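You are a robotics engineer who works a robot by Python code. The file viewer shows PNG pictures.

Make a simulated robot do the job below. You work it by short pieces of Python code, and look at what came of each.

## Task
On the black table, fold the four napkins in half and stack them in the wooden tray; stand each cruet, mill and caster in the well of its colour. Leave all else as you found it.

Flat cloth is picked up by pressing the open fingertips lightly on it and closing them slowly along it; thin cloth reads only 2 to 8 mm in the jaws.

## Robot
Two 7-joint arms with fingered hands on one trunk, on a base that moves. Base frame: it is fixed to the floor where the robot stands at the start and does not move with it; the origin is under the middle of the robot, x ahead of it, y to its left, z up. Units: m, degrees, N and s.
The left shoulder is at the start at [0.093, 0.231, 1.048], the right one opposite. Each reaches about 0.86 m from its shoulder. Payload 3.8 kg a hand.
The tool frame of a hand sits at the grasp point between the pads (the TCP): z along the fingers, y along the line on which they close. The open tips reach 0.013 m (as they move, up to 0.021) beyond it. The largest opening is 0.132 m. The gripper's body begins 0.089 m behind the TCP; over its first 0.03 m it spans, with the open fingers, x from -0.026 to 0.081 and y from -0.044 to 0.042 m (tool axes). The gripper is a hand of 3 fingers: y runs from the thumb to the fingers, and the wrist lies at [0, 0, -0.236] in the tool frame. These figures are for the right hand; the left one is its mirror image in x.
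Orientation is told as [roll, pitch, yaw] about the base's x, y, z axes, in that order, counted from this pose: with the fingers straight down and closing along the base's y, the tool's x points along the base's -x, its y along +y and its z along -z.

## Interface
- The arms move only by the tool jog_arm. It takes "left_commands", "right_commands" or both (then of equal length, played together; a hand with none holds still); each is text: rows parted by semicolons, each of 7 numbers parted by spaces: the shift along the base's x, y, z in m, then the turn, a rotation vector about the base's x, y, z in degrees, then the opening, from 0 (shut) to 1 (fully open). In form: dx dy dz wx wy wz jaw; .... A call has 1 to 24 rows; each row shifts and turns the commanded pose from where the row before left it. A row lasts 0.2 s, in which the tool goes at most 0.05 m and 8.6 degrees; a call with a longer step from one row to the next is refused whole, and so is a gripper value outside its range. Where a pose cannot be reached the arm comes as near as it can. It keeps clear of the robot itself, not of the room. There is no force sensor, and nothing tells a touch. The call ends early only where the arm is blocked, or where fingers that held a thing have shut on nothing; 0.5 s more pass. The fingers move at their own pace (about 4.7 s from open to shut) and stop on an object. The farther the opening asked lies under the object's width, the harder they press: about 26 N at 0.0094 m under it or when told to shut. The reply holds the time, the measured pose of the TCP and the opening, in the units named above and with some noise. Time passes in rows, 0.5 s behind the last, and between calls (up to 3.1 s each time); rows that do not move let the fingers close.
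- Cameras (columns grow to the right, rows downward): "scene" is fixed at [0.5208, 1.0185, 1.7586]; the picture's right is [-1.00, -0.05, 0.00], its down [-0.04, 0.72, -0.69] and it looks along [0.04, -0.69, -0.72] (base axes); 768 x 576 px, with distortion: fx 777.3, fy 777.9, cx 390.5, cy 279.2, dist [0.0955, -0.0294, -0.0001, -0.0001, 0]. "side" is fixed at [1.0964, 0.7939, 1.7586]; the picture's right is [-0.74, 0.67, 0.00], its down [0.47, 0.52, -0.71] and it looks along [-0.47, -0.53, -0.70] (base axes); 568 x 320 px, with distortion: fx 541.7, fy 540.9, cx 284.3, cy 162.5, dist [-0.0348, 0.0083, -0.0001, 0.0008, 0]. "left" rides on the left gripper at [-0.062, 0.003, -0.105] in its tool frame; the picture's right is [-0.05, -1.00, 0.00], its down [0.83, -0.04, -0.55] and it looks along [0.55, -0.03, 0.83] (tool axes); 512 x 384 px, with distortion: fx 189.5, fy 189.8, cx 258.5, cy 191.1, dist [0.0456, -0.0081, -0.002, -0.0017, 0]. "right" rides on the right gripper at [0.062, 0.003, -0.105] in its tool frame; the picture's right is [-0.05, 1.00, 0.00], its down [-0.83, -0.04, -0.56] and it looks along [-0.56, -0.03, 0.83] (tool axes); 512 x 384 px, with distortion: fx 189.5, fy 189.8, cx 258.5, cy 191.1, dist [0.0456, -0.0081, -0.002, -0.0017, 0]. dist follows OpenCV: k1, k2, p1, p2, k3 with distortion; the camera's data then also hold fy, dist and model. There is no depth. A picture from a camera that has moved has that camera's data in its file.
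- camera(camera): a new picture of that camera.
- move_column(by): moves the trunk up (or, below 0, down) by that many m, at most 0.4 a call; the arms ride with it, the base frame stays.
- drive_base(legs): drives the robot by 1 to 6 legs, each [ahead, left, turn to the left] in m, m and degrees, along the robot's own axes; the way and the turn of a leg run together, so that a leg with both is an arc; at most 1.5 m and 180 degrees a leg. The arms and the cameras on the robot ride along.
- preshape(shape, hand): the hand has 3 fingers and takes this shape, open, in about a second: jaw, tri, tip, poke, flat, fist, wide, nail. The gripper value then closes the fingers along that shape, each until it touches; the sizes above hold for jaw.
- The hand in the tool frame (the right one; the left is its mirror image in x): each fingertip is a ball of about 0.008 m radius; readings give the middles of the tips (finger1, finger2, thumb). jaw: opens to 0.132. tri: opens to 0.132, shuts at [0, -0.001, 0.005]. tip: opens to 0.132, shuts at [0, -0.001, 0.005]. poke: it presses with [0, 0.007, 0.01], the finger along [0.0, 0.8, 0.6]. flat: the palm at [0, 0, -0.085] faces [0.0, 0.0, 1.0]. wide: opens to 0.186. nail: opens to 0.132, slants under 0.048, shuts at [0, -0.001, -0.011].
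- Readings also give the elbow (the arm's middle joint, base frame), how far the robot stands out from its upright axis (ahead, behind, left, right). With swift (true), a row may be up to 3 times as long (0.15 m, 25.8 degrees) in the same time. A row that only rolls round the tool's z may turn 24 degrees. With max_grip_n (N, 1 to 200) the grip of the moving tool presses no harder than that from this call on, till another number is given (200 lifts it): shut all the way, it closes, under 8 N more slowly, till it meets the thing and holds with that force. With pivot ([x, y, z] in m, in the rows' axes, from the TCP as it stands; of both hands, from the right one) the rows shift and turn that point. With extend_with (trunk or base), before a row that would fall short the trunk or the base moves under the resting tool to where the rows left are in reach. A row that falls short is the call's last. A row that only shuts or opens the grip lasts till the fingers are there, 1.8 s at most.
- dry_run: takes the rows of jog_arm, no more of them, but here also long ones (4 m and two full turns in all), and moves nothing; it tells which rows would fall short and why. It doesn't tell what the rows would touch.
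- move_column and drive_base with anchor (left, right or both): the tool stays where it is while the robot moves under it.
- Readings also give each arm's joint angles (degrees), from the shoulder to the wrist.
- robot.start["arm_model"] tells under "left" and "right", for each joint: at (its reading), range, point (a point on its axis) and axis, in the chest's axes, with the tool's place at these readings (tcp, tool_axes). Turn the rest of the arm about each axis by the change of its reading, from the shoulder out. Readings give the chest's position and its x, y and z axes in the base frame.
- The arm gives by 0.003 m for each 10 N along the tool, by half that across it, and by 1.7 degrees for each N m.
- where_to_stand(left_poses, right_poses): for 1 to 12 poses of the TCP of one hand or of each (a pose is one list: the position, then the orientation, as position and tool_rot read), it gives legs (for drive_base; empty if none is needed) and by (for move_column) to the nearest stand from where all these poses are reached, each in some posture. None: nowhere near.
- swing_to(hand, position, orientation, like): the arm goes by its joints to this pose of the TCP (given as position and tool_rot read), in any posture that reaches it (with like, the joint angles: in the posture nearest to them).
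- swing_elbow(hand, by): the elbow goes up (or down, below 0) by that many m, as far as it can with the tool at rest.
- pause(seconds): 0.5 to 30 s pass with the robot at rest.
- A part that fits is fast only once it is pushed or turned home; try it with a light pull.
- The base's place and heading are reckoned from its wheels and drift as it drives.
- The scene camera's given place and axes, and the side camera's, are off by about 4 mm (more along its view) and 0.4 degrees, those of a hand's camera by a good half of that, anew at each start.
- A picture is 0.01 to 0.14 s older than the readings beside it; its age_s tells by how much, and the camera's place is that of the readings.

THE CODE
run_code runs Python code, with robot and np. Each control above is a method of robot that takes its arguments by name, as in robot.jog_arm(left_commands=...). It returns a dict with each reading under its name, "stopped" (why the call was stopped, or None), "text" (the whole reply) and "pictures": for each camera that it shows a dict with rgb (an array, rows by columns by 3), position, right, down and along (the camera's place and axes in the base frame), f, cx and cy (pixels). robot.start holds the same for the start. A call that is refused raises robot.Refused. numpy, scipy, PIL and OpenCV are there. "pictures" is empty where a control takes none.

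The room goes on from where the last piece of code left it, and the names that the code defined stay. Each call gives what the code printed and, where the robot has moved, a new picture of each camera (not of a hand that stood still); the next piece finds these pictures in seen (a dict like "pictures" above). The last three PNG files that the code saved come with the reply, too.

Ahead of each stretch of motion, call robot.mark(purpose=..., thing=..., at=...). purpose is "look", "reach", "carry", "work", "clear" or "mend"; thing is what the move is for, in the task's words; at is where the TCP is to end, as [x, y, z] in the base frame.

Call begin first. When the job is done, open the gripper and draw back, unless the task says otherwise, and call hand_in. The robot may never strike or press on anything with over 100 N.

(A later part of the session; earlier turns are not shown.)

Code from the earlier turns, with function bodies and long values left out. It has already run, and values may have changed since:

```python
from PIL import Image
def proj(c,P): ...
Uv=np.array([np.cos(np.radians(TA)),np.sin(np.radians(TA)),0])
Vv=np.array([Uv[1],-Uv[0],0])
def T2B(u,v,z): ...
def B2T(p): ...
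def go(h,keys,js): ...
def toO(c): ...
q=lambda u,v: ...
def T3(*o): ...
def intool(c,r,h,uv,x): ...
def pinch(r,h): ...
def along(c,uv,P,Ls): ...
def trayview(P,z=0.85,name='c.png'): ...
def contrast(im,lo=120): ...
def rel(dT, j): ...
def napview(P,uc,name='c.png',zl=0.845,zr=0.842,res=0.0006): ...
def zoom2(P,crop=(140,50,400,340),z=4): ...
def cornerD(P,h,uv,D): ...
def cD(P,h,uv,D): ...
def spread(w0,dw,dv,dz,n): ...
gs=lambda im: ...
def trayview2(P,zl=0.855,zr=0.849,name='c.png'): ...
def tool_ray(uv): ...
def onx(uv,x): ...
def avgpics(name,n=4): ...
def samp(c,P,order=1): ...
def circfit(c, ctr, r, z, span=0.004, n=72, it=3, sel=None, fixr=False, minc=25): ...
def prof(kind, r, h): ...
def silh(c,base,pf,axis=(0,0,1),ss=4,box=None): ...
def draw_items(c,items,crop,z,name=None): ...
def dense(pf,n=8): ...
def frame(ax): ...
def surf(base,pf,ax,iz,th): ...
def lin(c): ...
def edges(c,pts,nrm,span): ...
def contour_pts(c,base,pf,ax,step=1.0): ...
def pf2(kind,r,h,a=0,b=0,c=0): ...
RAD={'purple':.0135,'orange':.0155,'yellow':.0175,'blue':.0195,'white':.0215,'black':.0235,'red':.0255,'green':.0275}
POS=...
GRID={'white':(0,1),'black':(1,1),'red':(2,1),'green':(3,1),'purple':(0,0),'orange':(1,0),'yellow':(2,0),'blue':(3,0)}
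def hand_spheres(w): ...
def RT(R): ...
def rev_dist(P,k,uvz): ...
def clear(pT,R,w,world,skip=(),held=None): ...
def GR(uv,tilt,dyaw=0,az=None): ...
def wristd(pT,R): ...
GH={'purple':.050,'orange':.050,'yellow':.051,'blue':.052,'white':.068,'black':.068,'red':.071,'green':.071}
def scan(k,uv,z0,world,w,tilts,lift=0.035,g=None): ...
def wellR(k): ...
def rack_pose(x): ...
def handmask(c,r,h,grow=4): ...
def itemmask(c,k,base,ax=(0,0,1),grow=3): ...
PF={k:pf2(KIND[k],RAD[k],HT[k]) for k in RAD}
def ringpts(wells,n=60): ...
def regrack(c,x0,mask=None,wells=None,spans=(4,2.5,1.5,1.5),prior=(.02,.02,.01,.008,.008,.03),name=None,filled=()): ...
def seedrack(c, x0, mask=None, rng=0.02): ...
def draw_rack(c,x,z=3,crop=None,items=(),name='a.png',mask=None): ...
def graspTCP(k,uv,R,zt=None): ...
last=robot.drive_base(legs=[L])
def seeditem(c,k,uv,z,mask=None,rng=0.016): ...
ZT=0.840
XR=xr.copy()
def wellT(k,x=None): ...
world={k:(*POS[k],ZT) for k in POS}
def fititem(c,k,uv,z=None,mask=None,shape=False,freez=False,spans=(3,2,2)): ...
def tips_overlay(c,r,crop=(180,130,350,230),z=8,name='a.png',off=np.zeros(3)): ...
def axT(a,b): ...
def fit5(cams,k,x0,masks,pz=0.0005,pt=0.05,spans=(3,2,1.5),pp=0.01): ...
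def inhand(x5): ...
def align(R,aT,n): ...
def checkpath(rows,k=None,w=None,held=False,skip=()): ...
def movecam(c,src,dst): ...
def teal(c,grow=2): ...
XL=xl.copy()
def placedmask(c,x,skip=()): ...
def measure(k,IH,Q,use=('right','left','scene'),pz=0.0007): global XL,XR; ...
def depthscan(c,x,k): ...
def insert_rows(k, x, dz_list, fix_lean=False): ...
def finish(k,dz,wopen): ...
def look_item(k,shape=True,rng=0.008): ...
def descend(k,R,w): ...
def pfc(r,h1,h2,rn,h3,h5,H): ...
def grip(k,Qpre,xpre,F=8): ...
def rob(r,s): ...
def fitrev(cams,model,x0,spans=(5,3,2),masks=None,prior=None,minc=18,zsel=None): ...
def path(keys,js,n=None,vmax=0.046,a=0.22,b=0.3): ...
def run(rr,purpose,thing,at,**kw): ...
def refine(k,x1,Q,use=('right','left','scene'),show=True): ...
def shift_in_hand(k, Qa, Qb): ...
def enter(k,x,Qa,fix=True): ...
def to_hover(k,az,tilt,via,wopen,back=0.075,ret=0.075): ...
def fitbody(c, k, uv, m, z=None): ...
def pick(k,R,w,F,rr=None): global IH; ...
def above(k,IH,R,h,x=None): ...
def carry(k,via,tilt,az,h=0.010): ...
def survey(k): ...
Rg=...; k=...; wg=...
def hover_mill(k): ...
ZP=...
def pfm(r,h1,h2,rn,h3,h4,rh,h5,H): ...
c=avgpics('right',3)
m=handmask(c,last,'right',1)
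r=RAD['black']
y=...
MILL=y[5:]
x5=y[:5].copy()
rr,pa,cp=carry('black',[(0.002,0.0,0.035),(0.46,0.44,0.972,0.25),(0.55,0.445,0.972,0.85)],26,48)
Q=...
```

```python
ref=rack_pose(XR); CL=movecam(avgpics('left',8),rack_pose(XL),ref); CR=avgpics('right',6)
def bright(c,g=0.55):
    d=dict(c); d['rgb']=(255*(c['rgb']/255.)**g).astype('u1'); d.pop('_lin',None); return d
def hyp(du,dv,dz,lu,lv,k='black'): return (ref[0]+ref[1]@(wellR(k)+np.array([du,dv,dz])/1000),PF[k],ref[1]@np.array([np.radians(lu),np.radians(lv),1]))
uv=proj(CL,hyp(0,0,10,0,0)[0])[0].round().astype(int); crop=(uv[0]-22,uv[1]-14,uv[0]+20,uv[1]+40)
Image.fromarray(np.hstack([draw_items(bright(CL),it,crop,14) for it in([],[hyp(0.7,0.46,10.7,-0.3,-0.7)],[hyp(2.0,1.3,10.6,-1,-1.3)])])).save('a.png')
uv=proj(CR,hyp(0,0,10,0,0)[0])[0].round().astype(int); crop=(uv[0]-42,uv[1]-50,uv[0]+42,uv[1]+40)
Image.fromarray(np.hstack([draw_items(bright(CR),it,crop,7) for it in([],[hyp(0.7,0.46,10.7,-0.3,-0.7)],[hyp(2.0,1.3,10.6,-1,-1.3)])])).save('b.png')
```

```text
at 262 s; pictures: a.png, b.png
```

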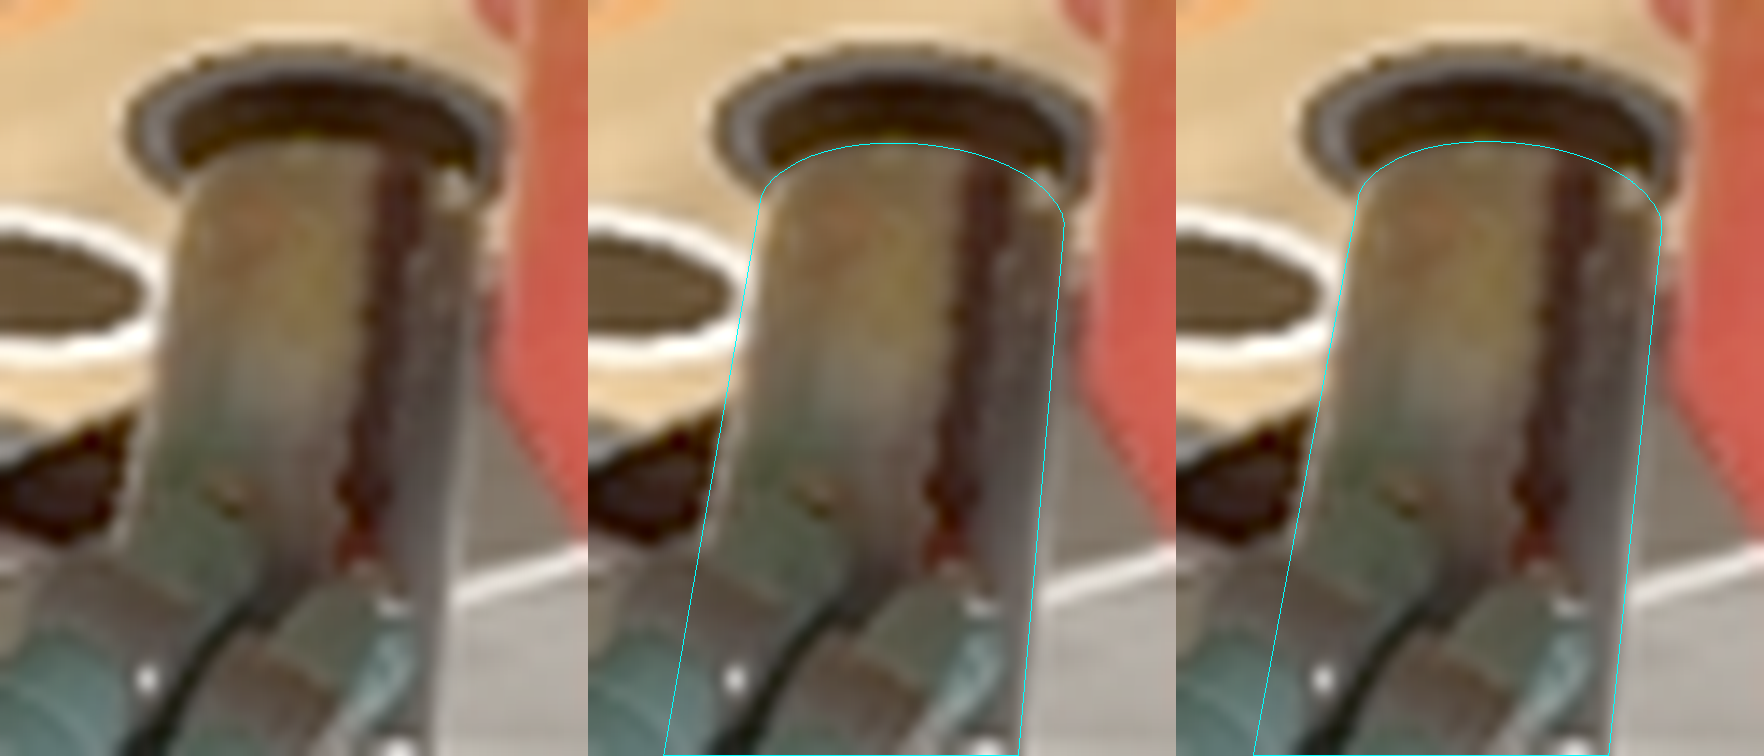

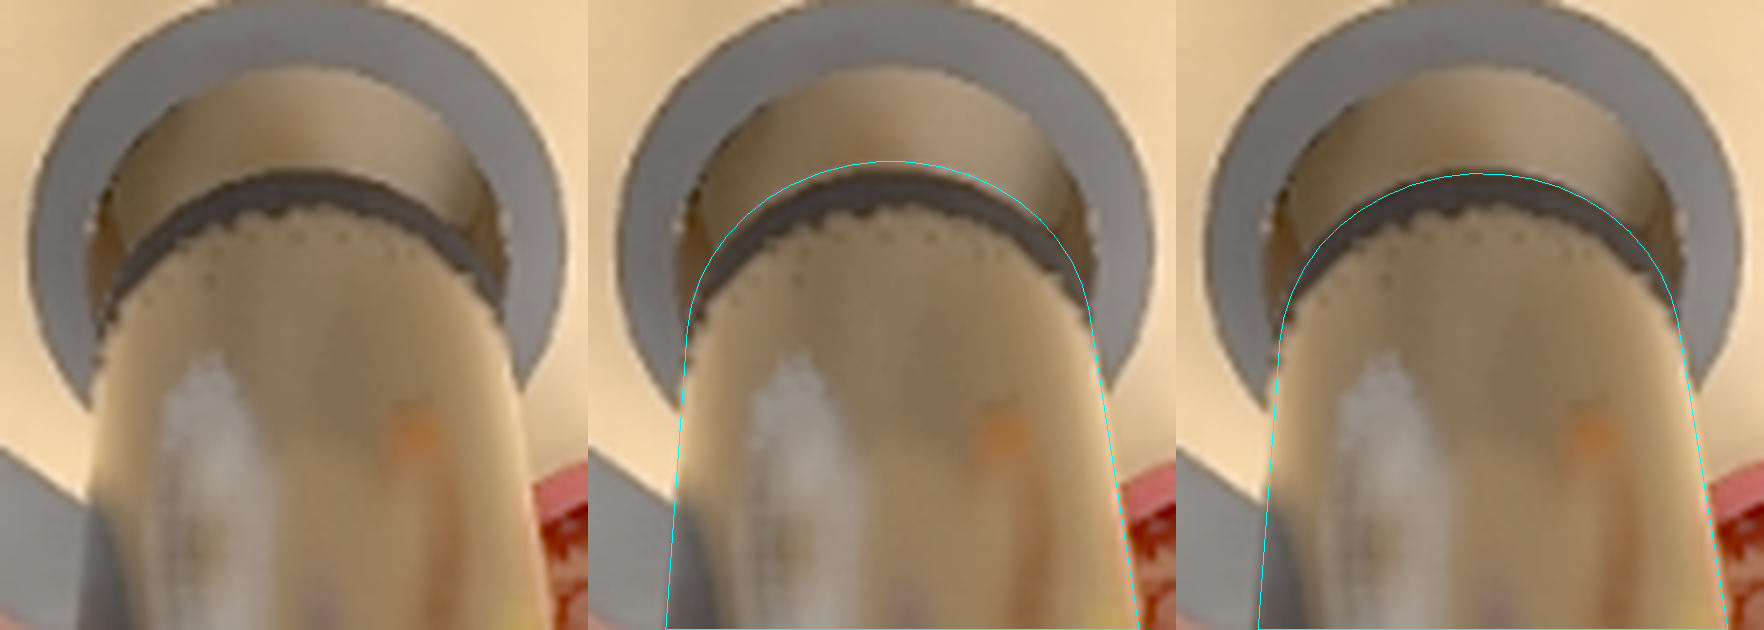

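```python
def xfrom(h): a=h[2]/h[2][2]; return np.r_[B2T(h[0]),a@Uv,a@Vv]
def seat(k,wopen): finish(k,ZP+0.0133-last['right_position'][2],wopen)
xa=xfrom(hyp(1.85,1.2,10.6,-0.8,-1.0))
ok=enter('black',xa,Q['right'],fix=True)
if ok:
    seat('black',0.056)
    k='white'; rr,Rg,wg=to_hover(k,-12,20,[(0.47,0.36,1.0),(0.30,0.33,0.995)],0.056,back=0.075,ret=0.075)
```

```text
t 263.4 stopped None base [1.1023, 0.7705, -99.5] T [ 0.6577 -0.2648] chest [1.0927, 0.7245, 1.0298]
left [0.8602 0.2517 0.99  ] rpy(T) [ -0.1  12.1 134.8] w 0.0871 q [145.0, 81.2, -91.7, 104.1, -65.9, 83.9, 97.5]
    tips [[-0.0125, 0.0522, 0.0048], [0.0123, 0.0518, 0.0049], [-0.0001, -0.0537, 0.0045]]
right [0.6106 0.4445 0.9362] rpy(T) [  0.4 -25.   47.7] w 0.0413 q [125.9, 44.9, -73.9, 58.3, 99.1, -74.6, -95.6]
    tips [[0.0115, 0.0303, 0.0049], [-0.0119, 0.0279, 0.0049], [0.0003, -0.0291, 0.0035]]
lag mm [ 0.5 -0.4  0.4] shift px [0.18 0.04] 0.983
t 264.3 stopped None base [1.1023, 0.7705, -99.5] T [ 0.6577 -0.2648] chest [1.0927, 0.7246, 1.0298]
left [0.8602 0.2516 0.9901] rpy(T) [ -0.1  12.1 134.8] w 0.0871 q [145.0, 81.2, -91.7, 104.1, -65.9, 83.9, 97.5]
    tips [[-0.0125, 0.0522, 0.0048], [0.0123, 0.0518, 0.0049], [-0.0001, -0.0537, 0.0045]]
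right [0.6102 0.4452 0.9219] rpy(T) [  0.4 -25.   47.7] w 0.0413 q [124.4, 45.0, -73.9, 59.3, 98.3, -73.3, -95.2]
    tips [[0.0115, 0.0303, 0.0049], [-0.0119, 0.0279, 0.0049], [0.0003, -0.0291, 0.0035]]
set down [0.6102 0.4452 0.9219]
t 265.5 stopped None base [1.1023, 0.7705, -99.5] T [ 0.6577 -0.2648] chest [1.0927, 0.7247, 1.0298]
left [0.8602 0.2515 0.9901] rpy(T) [ -0.1  12.1 134.8] w 0.0871 q [145.0, 81.2, -91.7, 104.1, -65.9, 83.9, 97.5]
    tips [[-0.0125, 0.0522, 0.0048], [0.0123, 0.0518, 0.0049], [-0.0001, -0.0537, 0.0045]]
right [0.6103 0.4452 0.922 ] rpy(T) [  0.4 -25.   47.8] w 0.0557 q [124.4, 45.0, -73.8, 59.2, 98.4, -73.4, -95.3]
    tips [[0.0125, 0.0358, 0.005], [-0.0121, 0.0357, 0.0046], [0.0, -0.0375, 0.0038]]
[0.1848 0.3295 0.9787] (15, np.float64(0.0452), np.float64(8.23)) {'white': 0.0244, 'black': 0.0048, 'red': 0.0168} wd 0.5021629597302649
at 266 s; pictures: scene, right, side, b.png
```

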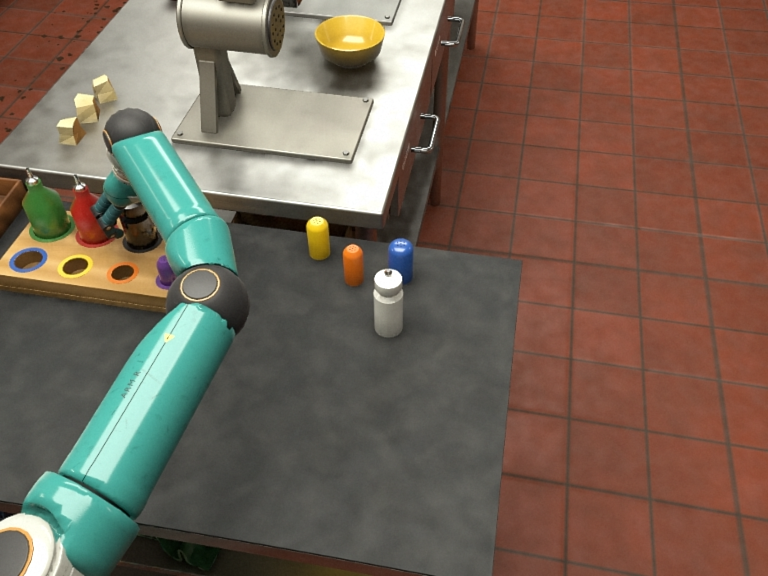

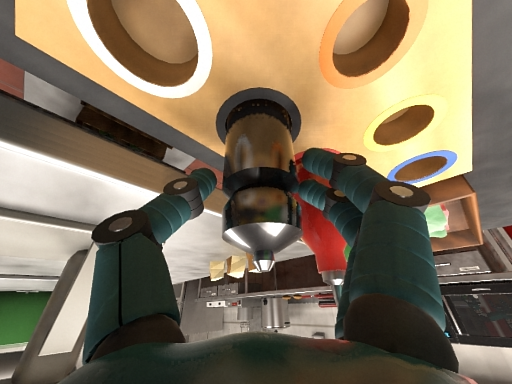

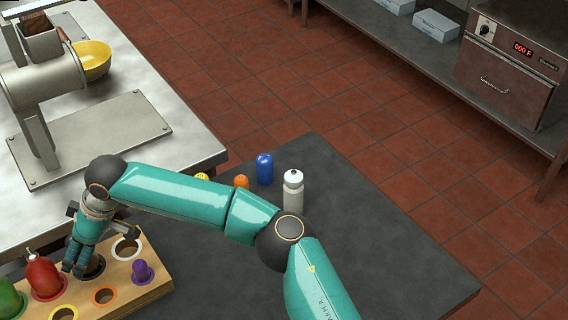

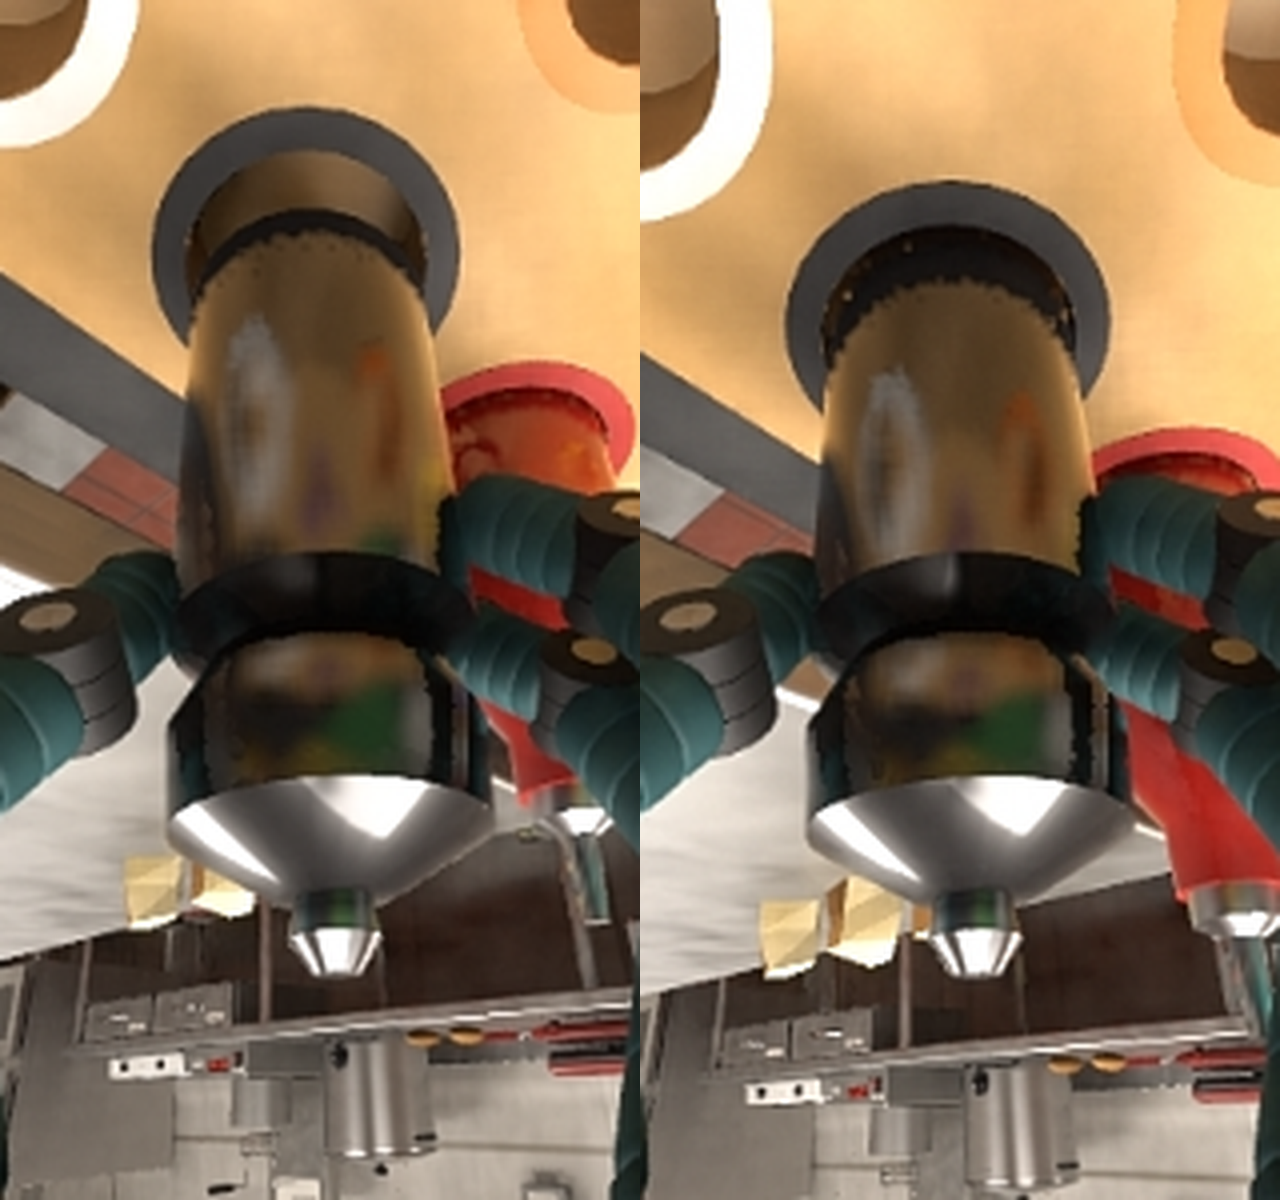

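```python
k='white'; rr,Rg,wg=to_hover(k,12,22,[(0.47,0.36,1.0),(0.30,0.325,0.995)],0.056,back=0.075,ret=0.075)
def hover_mill(k):
    r=RAD[k]; m0=MILL*np.array([1,1,r/0.0235,1,1,r/0.0235,1,1]); PF[k]=pfm(r,*m0)
    Qh=avgpics('right',3); mh=handmask(Qh,last,'right',2); uv=seeditem(Qh,k,POS[k],ZT,mh,0.008)
    y=fitrev([Qh],lambda y:[(T2B(*y[:3]),pfm(r,*y[3:]),(0,0,1))],[*uv,0.839,*m0],spans=(4,3,2,2),masks=[mh],prior=[.01,.01,.002]+[.001]*8,minc=14); print(np.round(y,4),fitrev.res)
    PF[k]=pfm(r,*y[3:]); draw_items(Qh,[(T2B(*y[:3]),PF[k])],(140,30,380,335),4,'b.png')
    d=np.hypot(y[0]-POS[k][0],y[1]-POS[k][1]); POS[k]=tuple(y[:2]); world[k]=(*y[:2],ZT); return d<0.01 and fitrev.res<0.4
if run(rr,'reach','white mill',T2B(*graspTCP(k,POS[k],Rg))) and hover_mill('white'):
    x5=pick('white',Rg,wg,10); ZP=last['right_position'][2]
    WP={kk:tuple(wellT(kk)[:2]) for kk in GRID}
    print('        '+' '.join('%4d '%a for a in range(-50,61,10))); scan('white',WP['white'],0.8515,world,2*RAD['white']+0.008,(22,))
```

```text
[0.173  0.3272 0.9777] (15, np.float64(0.0462), np.float64(5.19)) {'white': 0.0152, 'black': 0.0048, 'red': 0.0168} wd 0.5158846969745536
t 269.0 stopped None base [1.1023, 0.7705, -99.5] T [ 0.6577 -0.2648] chest [1.0927, 0.7247, 1.0296]
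left [0.8602 0.2515 0.9902] rpy(T) [ -0.2  12.1 134.8] w 0.0871 q [145.0, 81.2, -91.6, 104.1, -65.9, 83.9, 97.5]
    tips [[-0.0125, 0.0522, 0.0048], [0.0123, 0.0518, 0.0049], [-0.0001, -0.0537, 0.0045]]
right [0.1729 0.3266 0.9767] rpy(T) [  0.4 -21.9  11.7] w 0.0598 q [119.4, 99.2, -74.2, 79.1, 103.5, -81.7, -92.2]
    tips [[0.012, 0.0386, 0.0047], [-0.0117, 0.0382, 0.0048], [0.0004, -0.0392, 0.0036]]
[0.1813 0.3584 0.8391 0.0793 0.0825 0.0175 0.0957 0.108  0.0202 0.1171 0.1253] 0.24248753898771694
{'white': 0.0088}
t 270.6 stopped None base [1.1023, 0.7705, -99.5] T [ 0.6577 -0.2648] chest [1.0927, 0.7247, 1.0299]
left [0.8602 0.2515 0.9901] rpy(T) [ -0.1  12.1 134.8] w 0.0871 q [144.9, 81.2, -91.7, 104.1, -65.9, 83.9, 97.5]
    tips [[-0.0125, 0.0522, 0.0048], [0.0123, 0.0518, 0.0049], [-0.0001, -0.0537, 0.0045]]
right [0.1807 0.3571 0.9079] rpy(T) [ -0.1 -21.9  12. ] w 0.0598 q [115.1, 95.3, -80.4, 78.0, 103.5, -70.8, -92.3]
    tips [[0.012, 0.0386, 0.0047], [-0.0117, 0.0382, 0.0048], [0.0004, -0.0392, 0.0036]]
seen [0.1825 0.3588 0.8383] axis in tool frame [-0.0004  0.0014  0.0044] 0.35
t 272.2 stopped None base [1.1023, 0.7705, -99.5] T [ 0.6577 -0.2648] chest [1.0927, 0.7247, 1.0299]
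left [0.8602 0.2515 0.9901] rpy(T) [ -0.1  12.1 134.8] w 0.0871 q [145.0, 81.2, -91.7, 104.1, -65.9, 83.9, 97.5]
    tips [[-0.0125, 0.0522, 0.0048], [0.0123, 0.0518, 0.0049], [-0.0001, -0.0537, 0.0045]]
right [0.1806 0.357  0.9079] rpy(T) [ -0.1 -21.9  12. ] w 0.0367 q [115.1, 95.3, -80.4, 78.0, 103.5, -70.8, -92.3]
    tips [[0.0118, 0.0268, 0.0056], [-0.0118, 0.0272, 0.005], [0.0001, -0.0263, 0.0039]]
pre  [ 0.182   0.359   0.8382  0.0085 -0.0054] 
post [0.1808 0.3591 0.838  0.0124 0.004 ] 0.22
         -50   -40   -30   -20   -10     0    10    20    30    40    50    60 
   t 22   -3    -8   -10    -7    -1    -1     1     5    10    14    17    14
at 272 s; pictures: scene, right, side, b.png, a.png
```

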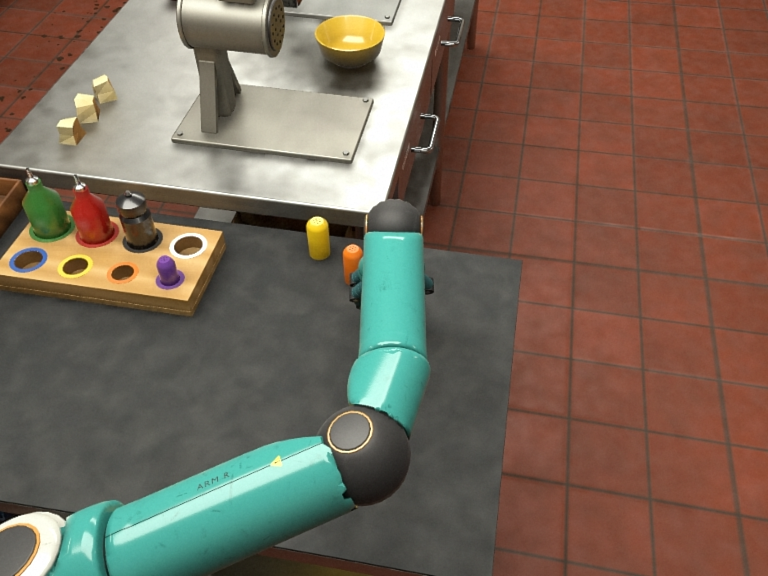

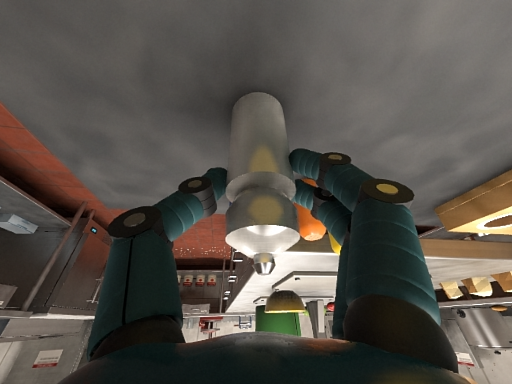

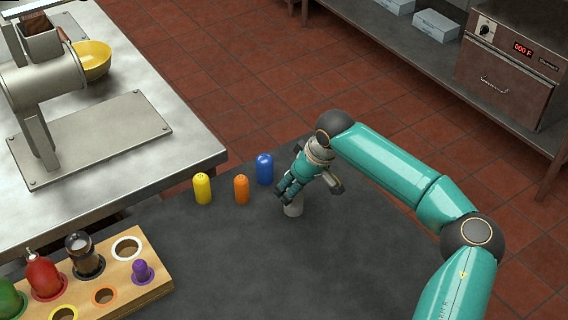

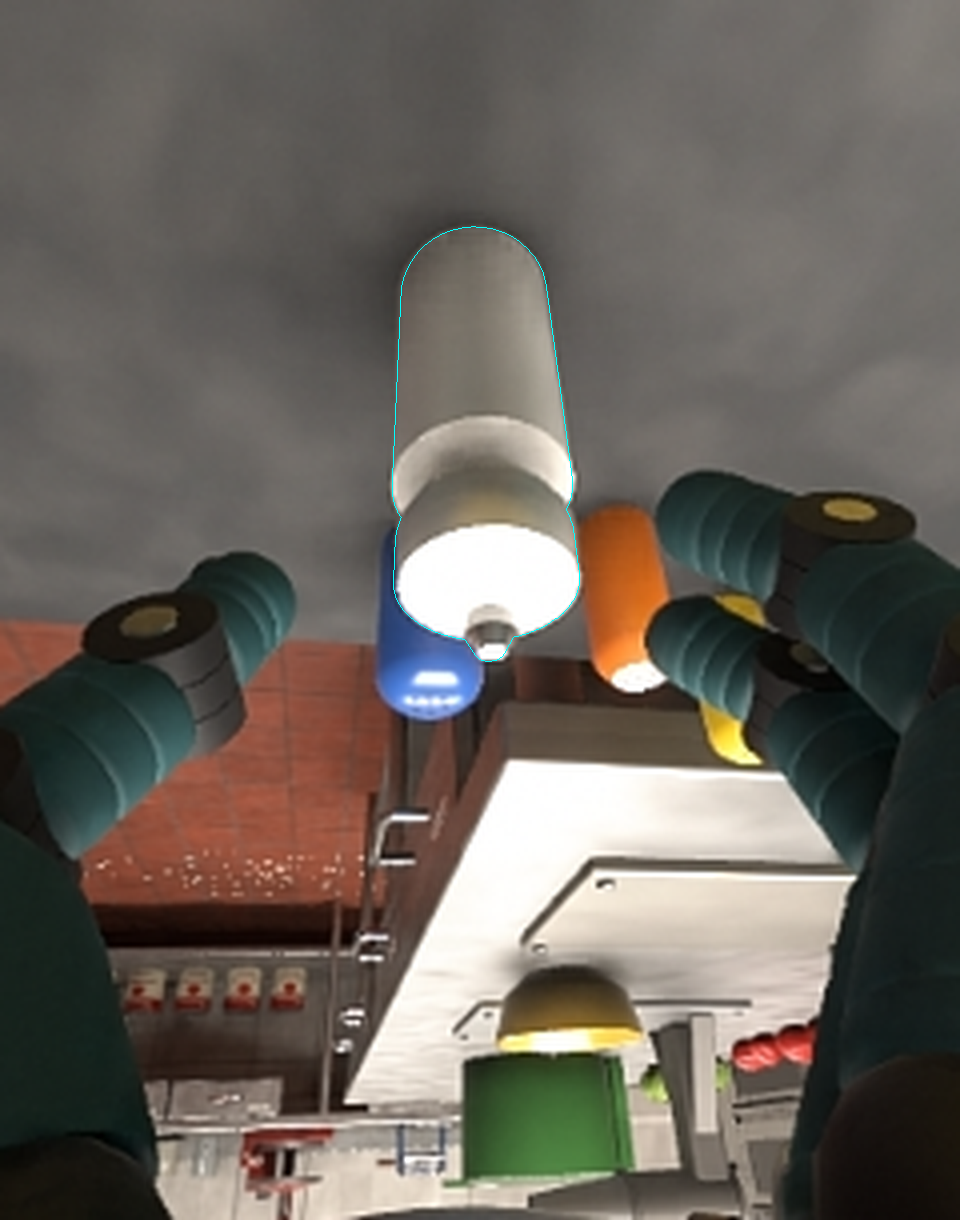

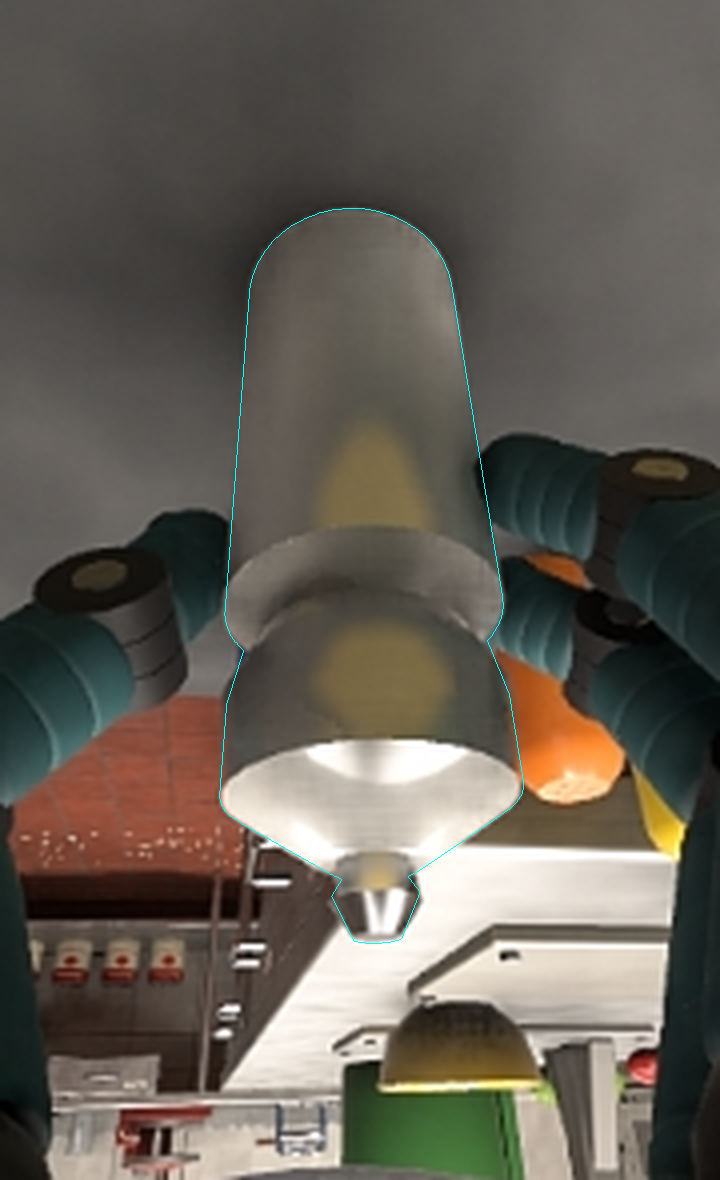

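```python
rr,pa,cp=carry('white',[(0.004,0.0,0.028),(0.24,0.368,0.963,0.2),(0.36,0.40,0.972,0.55),(0.47,0.432,0.970,0.95)],22,43)
if min(cp.values())>0.010 and run(rr,'carry','white mill',T2B(*(pa-[0,0,0.035]))):
    Q,xm,x1,xf=survey('white')
```

```text
[0.5307 0.4413 0.9554] (12, np.float64(0.0461), np.float64(5.35)) {'purple': 0.0395, 'black': 0.0218} wd 0.563
t 275.0 stopped None base [1.1023, 0.7705, -99.5] T [ 0.6577 -0.2648] chest [1.0927, 0.7246, 1.0296]
left [0.8601 0.2516 0.9902] rpy(T) [ -0.2  12.1 134.8] w 0.0871 q [145.0, 81.2, -91.6, 104.1, -65.9, 84.0, 97.5]
    tips [[-0.0125, 0.0522, 0.0048], [0.0123, 0.0518, 0.0049], [-0.0001, -0.0537, 0.0045]]
right [0.5308 0.4414 0.9559] rpy(T) [  0.  -22.4  42.9] w 0.0365 q [127.6, 53.7, -76.3, 61.5, 101.5, -78.4, -95.4]
    tips [[0.0118, 0.0268, 0.0056], [-0.0118, 0.0272, 0.005], [0.0001, -0.0263, 0.0039]]
rack R [ 0.5328  0.3656  0.8755 -0.0069  0.01    0.0151] (399, 0.153)
rack L [ 0.5314  0.3627  0.8786 -0.0001 -0.0054  0.0145] (350, 0.098)
carried            foot du,dv,dz mm [ 0.72 -0.2  11.05] lean deg [-0.51 -0.35] res 0.00 []
right              foot du,dv,dz mm [ 0.54 -0.6  11.35] lean deg [-0.52 -1.48] res 0.32 [342]
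right+left         foot du,dv,dz mm [ 0.6  -0.56 11.05] lean deg [-0.11 -0.92] res 0.32 [338, 101]
right+scene        foot du,dv,dz mm [ 0.54 -0.63 11.4 ] lean deg [-0.59 -1.56] res 0.28 [344, 31]
right+left         foot du,dv,dz mm [ 0.6  -0.56 11.05] lean deg [-0.11 -0.92] res 0.32 [338, 101]
right+left         foot mm [ 1.02 -0.15 10.6 ] lean [-0.92 -2.1 ] dr [0.06 0.59 0.04 0.11] res 0.15 [148, 34]
right+left+scene   foot mm [ 1.   -0.15 10.65] lean [-0.84 -2.04] dr [ 0.08  0.6   0.06  0.12 -0.01  0.08] res 0.15 [146, 34, 29]
at 275 s; pictures: scene, right, side, a.png
```

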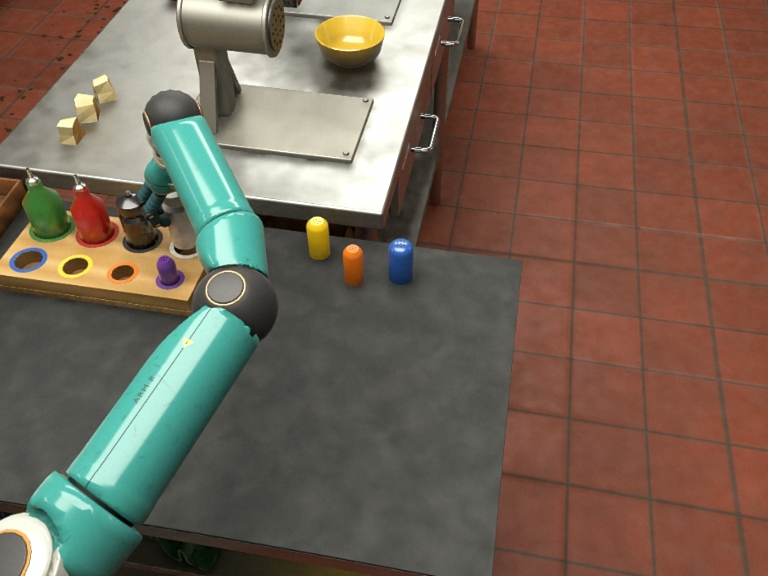

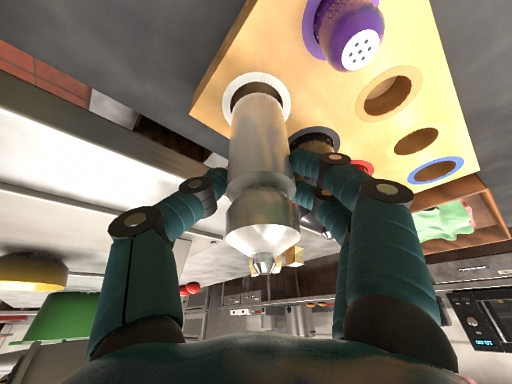

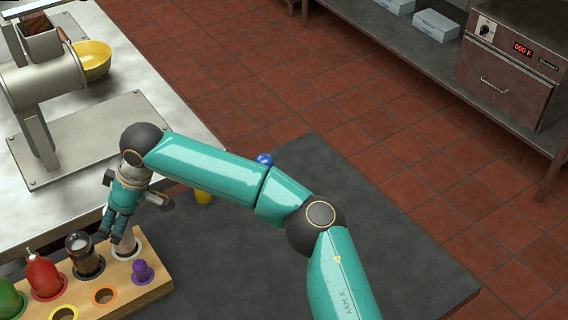

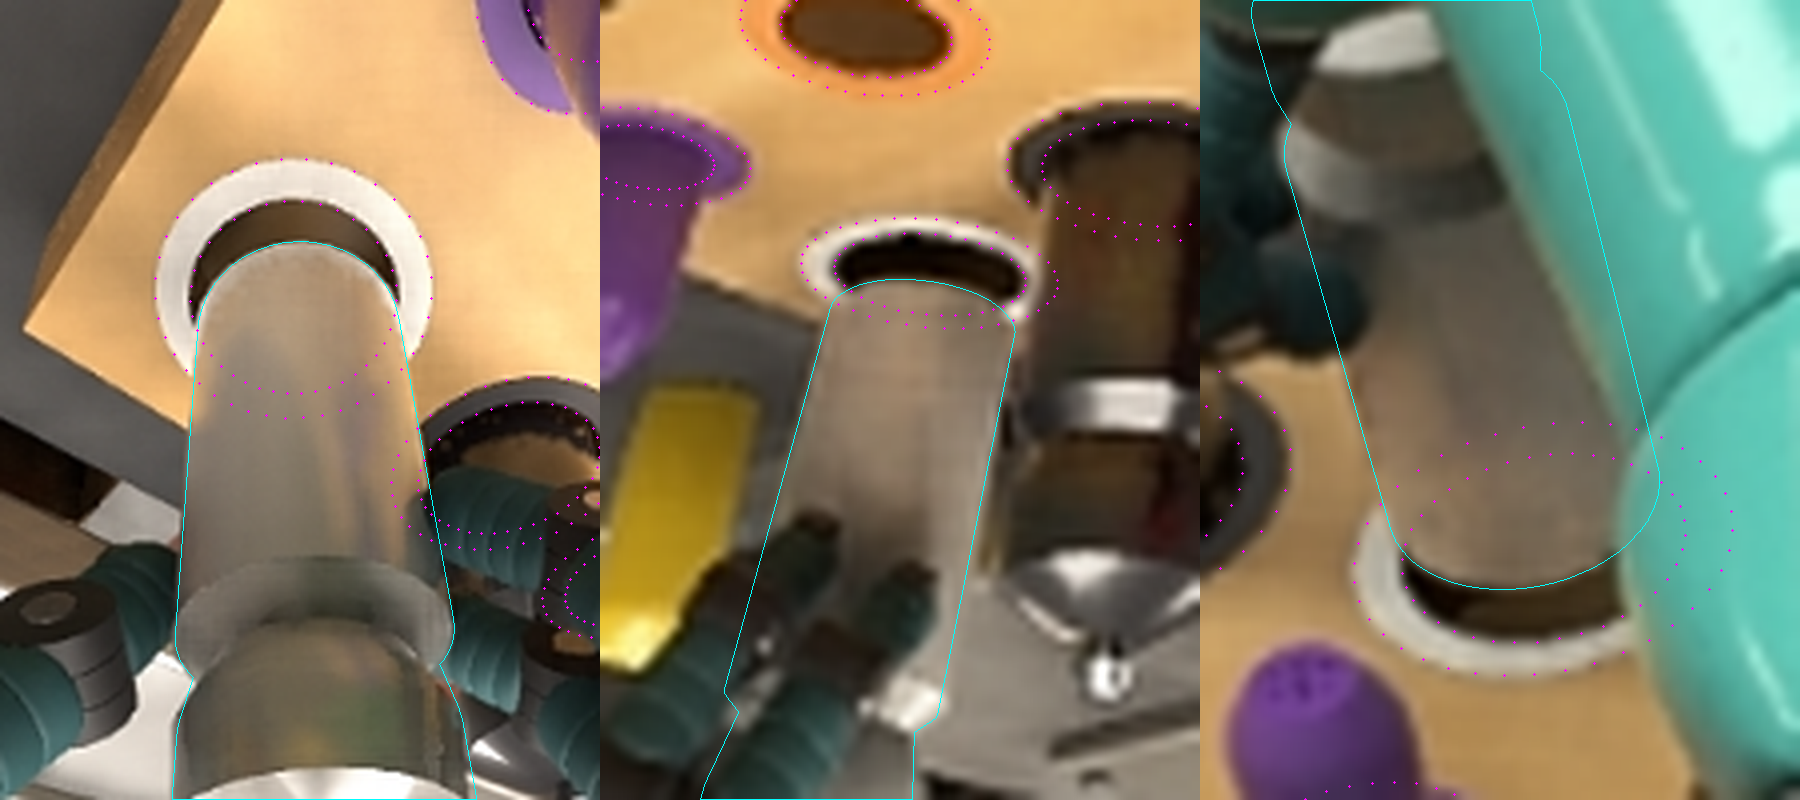

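```python
xa=(xm+xf)/2; xa[3:]=xm[3:]
ok=enter('white',xa,Q['right'],fix=True)
if ok:
    seat('white',0.052)
    k='orange'; rr,Rg,wg=to_hover(k,0,20,[(0.40,0.40,0.995)],0.052,back=0.07,ret=0.075)
```

```text
t 276.5 stopped None base [1.1023, 0.7705, -99.5] T [ 0.6577 -0.2648] chest [1.0927, 0.7245, 1.0295]
left [0.8602 0.2516 0.9901] rpy(T) [ -0.1  12.1 134.8] w 0.0871 q [145.0, 81.2, -91.6, 104.1, -65.9, 84.0, 97.5]
    tips [[-0.0125, 0.0522, 0.0048], [0.0123, 0.0518, 0.0049], [-0.0001, -0.0537, 0.0045]]
right [0.5299 0.4432 0.9361] rpy(T) [  0.5 -21.7  42.7] w 0.0365 q [125.7, 53.2, -76.2, 61.2, 101.1, -77.4, -95.8]
    tips [[0.0118, 0.0268, 0.0056], [-0.0118, 0.0272, 0.005], [0.0001, -0.0263, 0.0039]]
lag mm [-0.1  0.5  0. ] shift px [0.13 0.01] 0.989
t 277.6 stopped None base [1.1023, 0.7705, -99.5] T [ 0.6577 -0.2648] chest [1.0927, 0.7245, 1.0296]
left [0.8602 0.2516 0.9901] rpy(T) [ -0.1  12.1 134.8] w 0.0871 q [145.0, 81.2, -91.6, 104.1, -65.9, 84.0, 97.5]
    tips [[-0.0125, 0.0522, 0.0048], [0.0123, 0.0518, 0.0049], [-0.0001, -0.0537, 0.0045]]
right [0.5299 0.4427 0.9216] rpy(T) [  0.4 -21.7  42.8] w 0.0365 q [124.1, 53.5, -76.2, 62.7, 100.3, -76.0, -95.2]
    tips [[0.0118, 0.0268, 0.0056], [-0.0118, 0.0272, 0.005], [0.0001, -0.0263, 0.0039]]
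set down [0.5299 0.4427 0.9216]
t 278.7 stopped None base [1.1023, 0.7705, -99.5] T [ 0.6577 -0.2648] chest [1.0927, 0.7247, 1.0296]
left [0.8602 0.2515 0.9901] rpy(T) [ -0.1  12.1 134.8] w 0.0871 q [145.0, 81.2, -91.6, 104.1, -65.9, 84.0, 97.5]
    tips [[-0.0125, 0.0522, 0.0048], [0.0123, 0.0518, 0.0049], [-0.0001, -0.0537, 0.0045]]
right [0.5299 0.4428 0.9213] rpy(T) [  0.5 -21.7  42.8] w 0.0509 q [124.1, 53.5, -76.2, 62.6, 100.3, -76.0, -95.3]
    tips [[0.0115, 0.0332, 0.0048], [-0.0123, 0.0342, 0.005], [0.0001, -0.0348, 0.0038]]
[0.2539 0.4272 0.96  ] (13, np.float64(0.0369), np.float64(8.27)) {'purple': 0.022, 'white': 0.0047, 'black': 0.0191} wd 0.5623474572871613
at 279 s; pictures: scene, right, side, b.png
```

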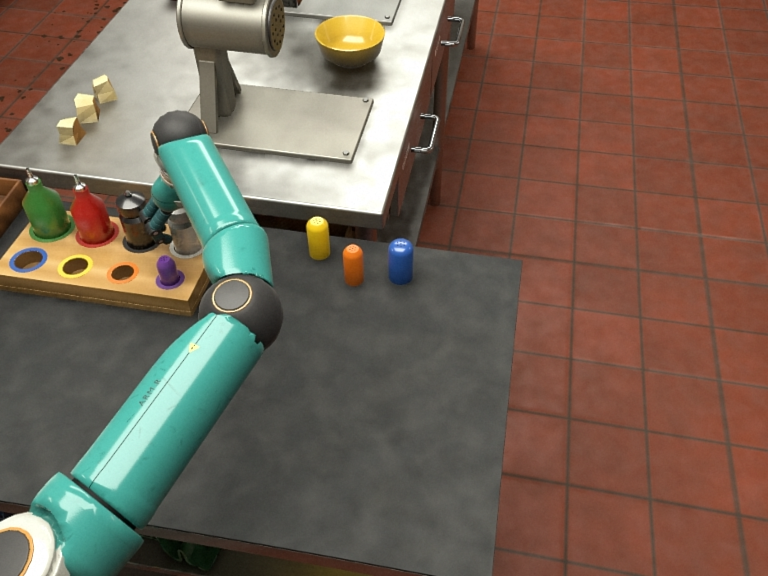

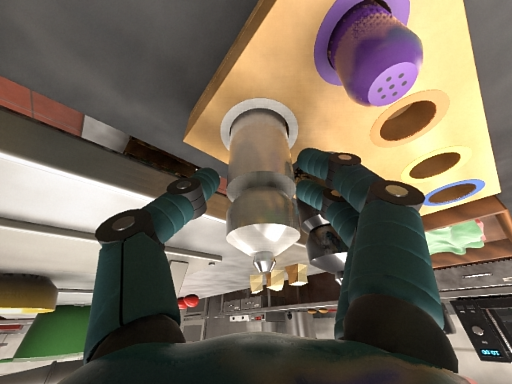

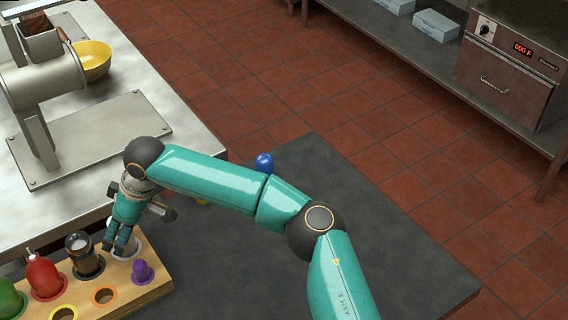

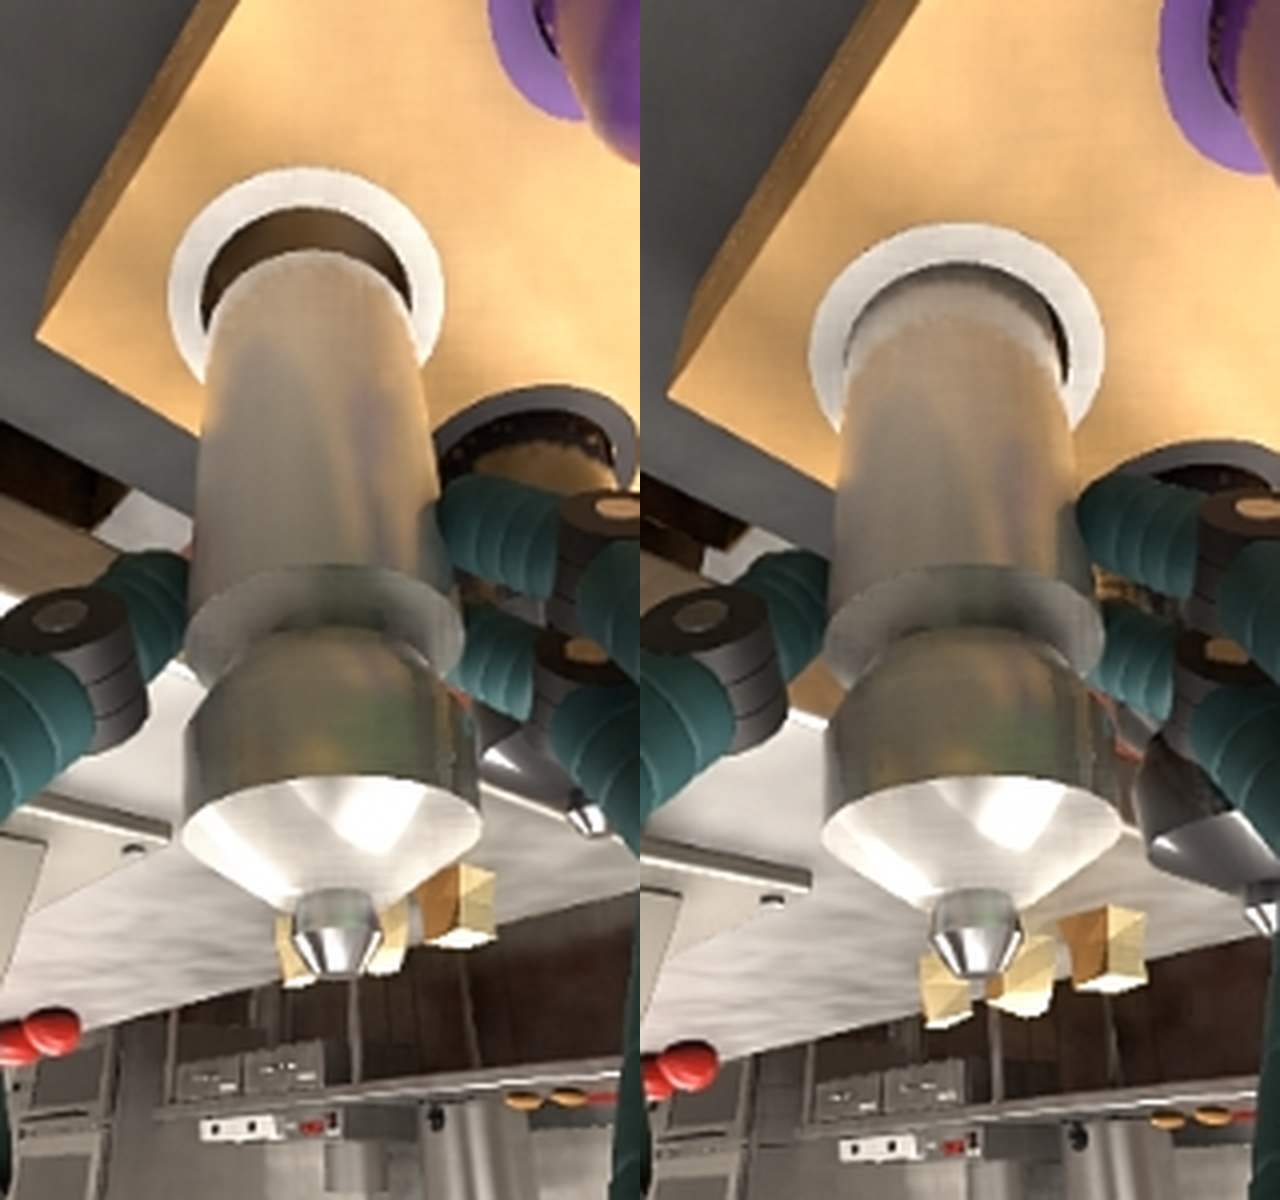

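```python
print(k, len(rr), wg)
print(last['right_position'], B2T(last['right_position']), last.get('right_opening'))
```

```text
orange 13 0.049
[0.8559, 0.095, 0.9213] [0.5299 0.4428 0.9213] None
at 279 s; pictures: none, as the robot has not moved
```

```python
rr,Rg,wg=to_hover('orange',0,20,[(0.40,0.40,0.995)],0.052,back=0.07,ret=0.075)
if run(rr,'reach','orange caster',T2B(*graspTCP(k,POS[k],Rg))):
    c,m,x=look_item(k)
    print(POS[k],RAD[k],PF[k] if len(str(PF[k]))<400 else '')
```

```text
[0.2539 0.4272 0.96  ] (13, np.float64(0.0369), np.float64(8.27)) {'purple': 0.022, 'white': 0.0047, 'black': 0.0191} wd 0.5623474572871613
t 281.6 stopped None base [1.1023, 0.7705, -99.5] T [ 0.6577 -0.2648] chest [1.0925, 0.7243, 1.0286]
left [0.8602 0.2515 0.9902] rpy(T) [ -0.2  12.1 134.8] w 0.0871 q [145.1, 81.2, -91.6, 104.0, -65.8, 84.1, 97.5]
    tips [[-0.0125, 0.0522, 0.0048], [0.0123, 0.0518, 0.0049], [-0.0001, -0.0537, 0.0045]]
right [0.2536 0.4271 0.9594] rpy(T) [  0.4 -19.9  -0.1] w 0.0494 q [125.1, 76.5, -79.8, 61.9, 95.6, -81.9, -75.4]
    tips [[0.0115, 0.0332, 0.0048], [-0.012, 0.0331, 0.0046], [-0.0004, -0.0341, 0.0045]]
orange [ 0.2557  0.449   0.84    0.0155  0.0705  0.0001  0.0002 -0.0002] res 0.17 157
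(0.2548, 0.4527) 0.0155 [(0.014499999999999999, 0), (0.0155, 0.001), (0.0155, 0.058824999999999995), (0.01395, 0.065025), (0.01116, 0.069365), (0.006975, 0.072)]
at 282 s; pictures: scene, right, side, a.png
```

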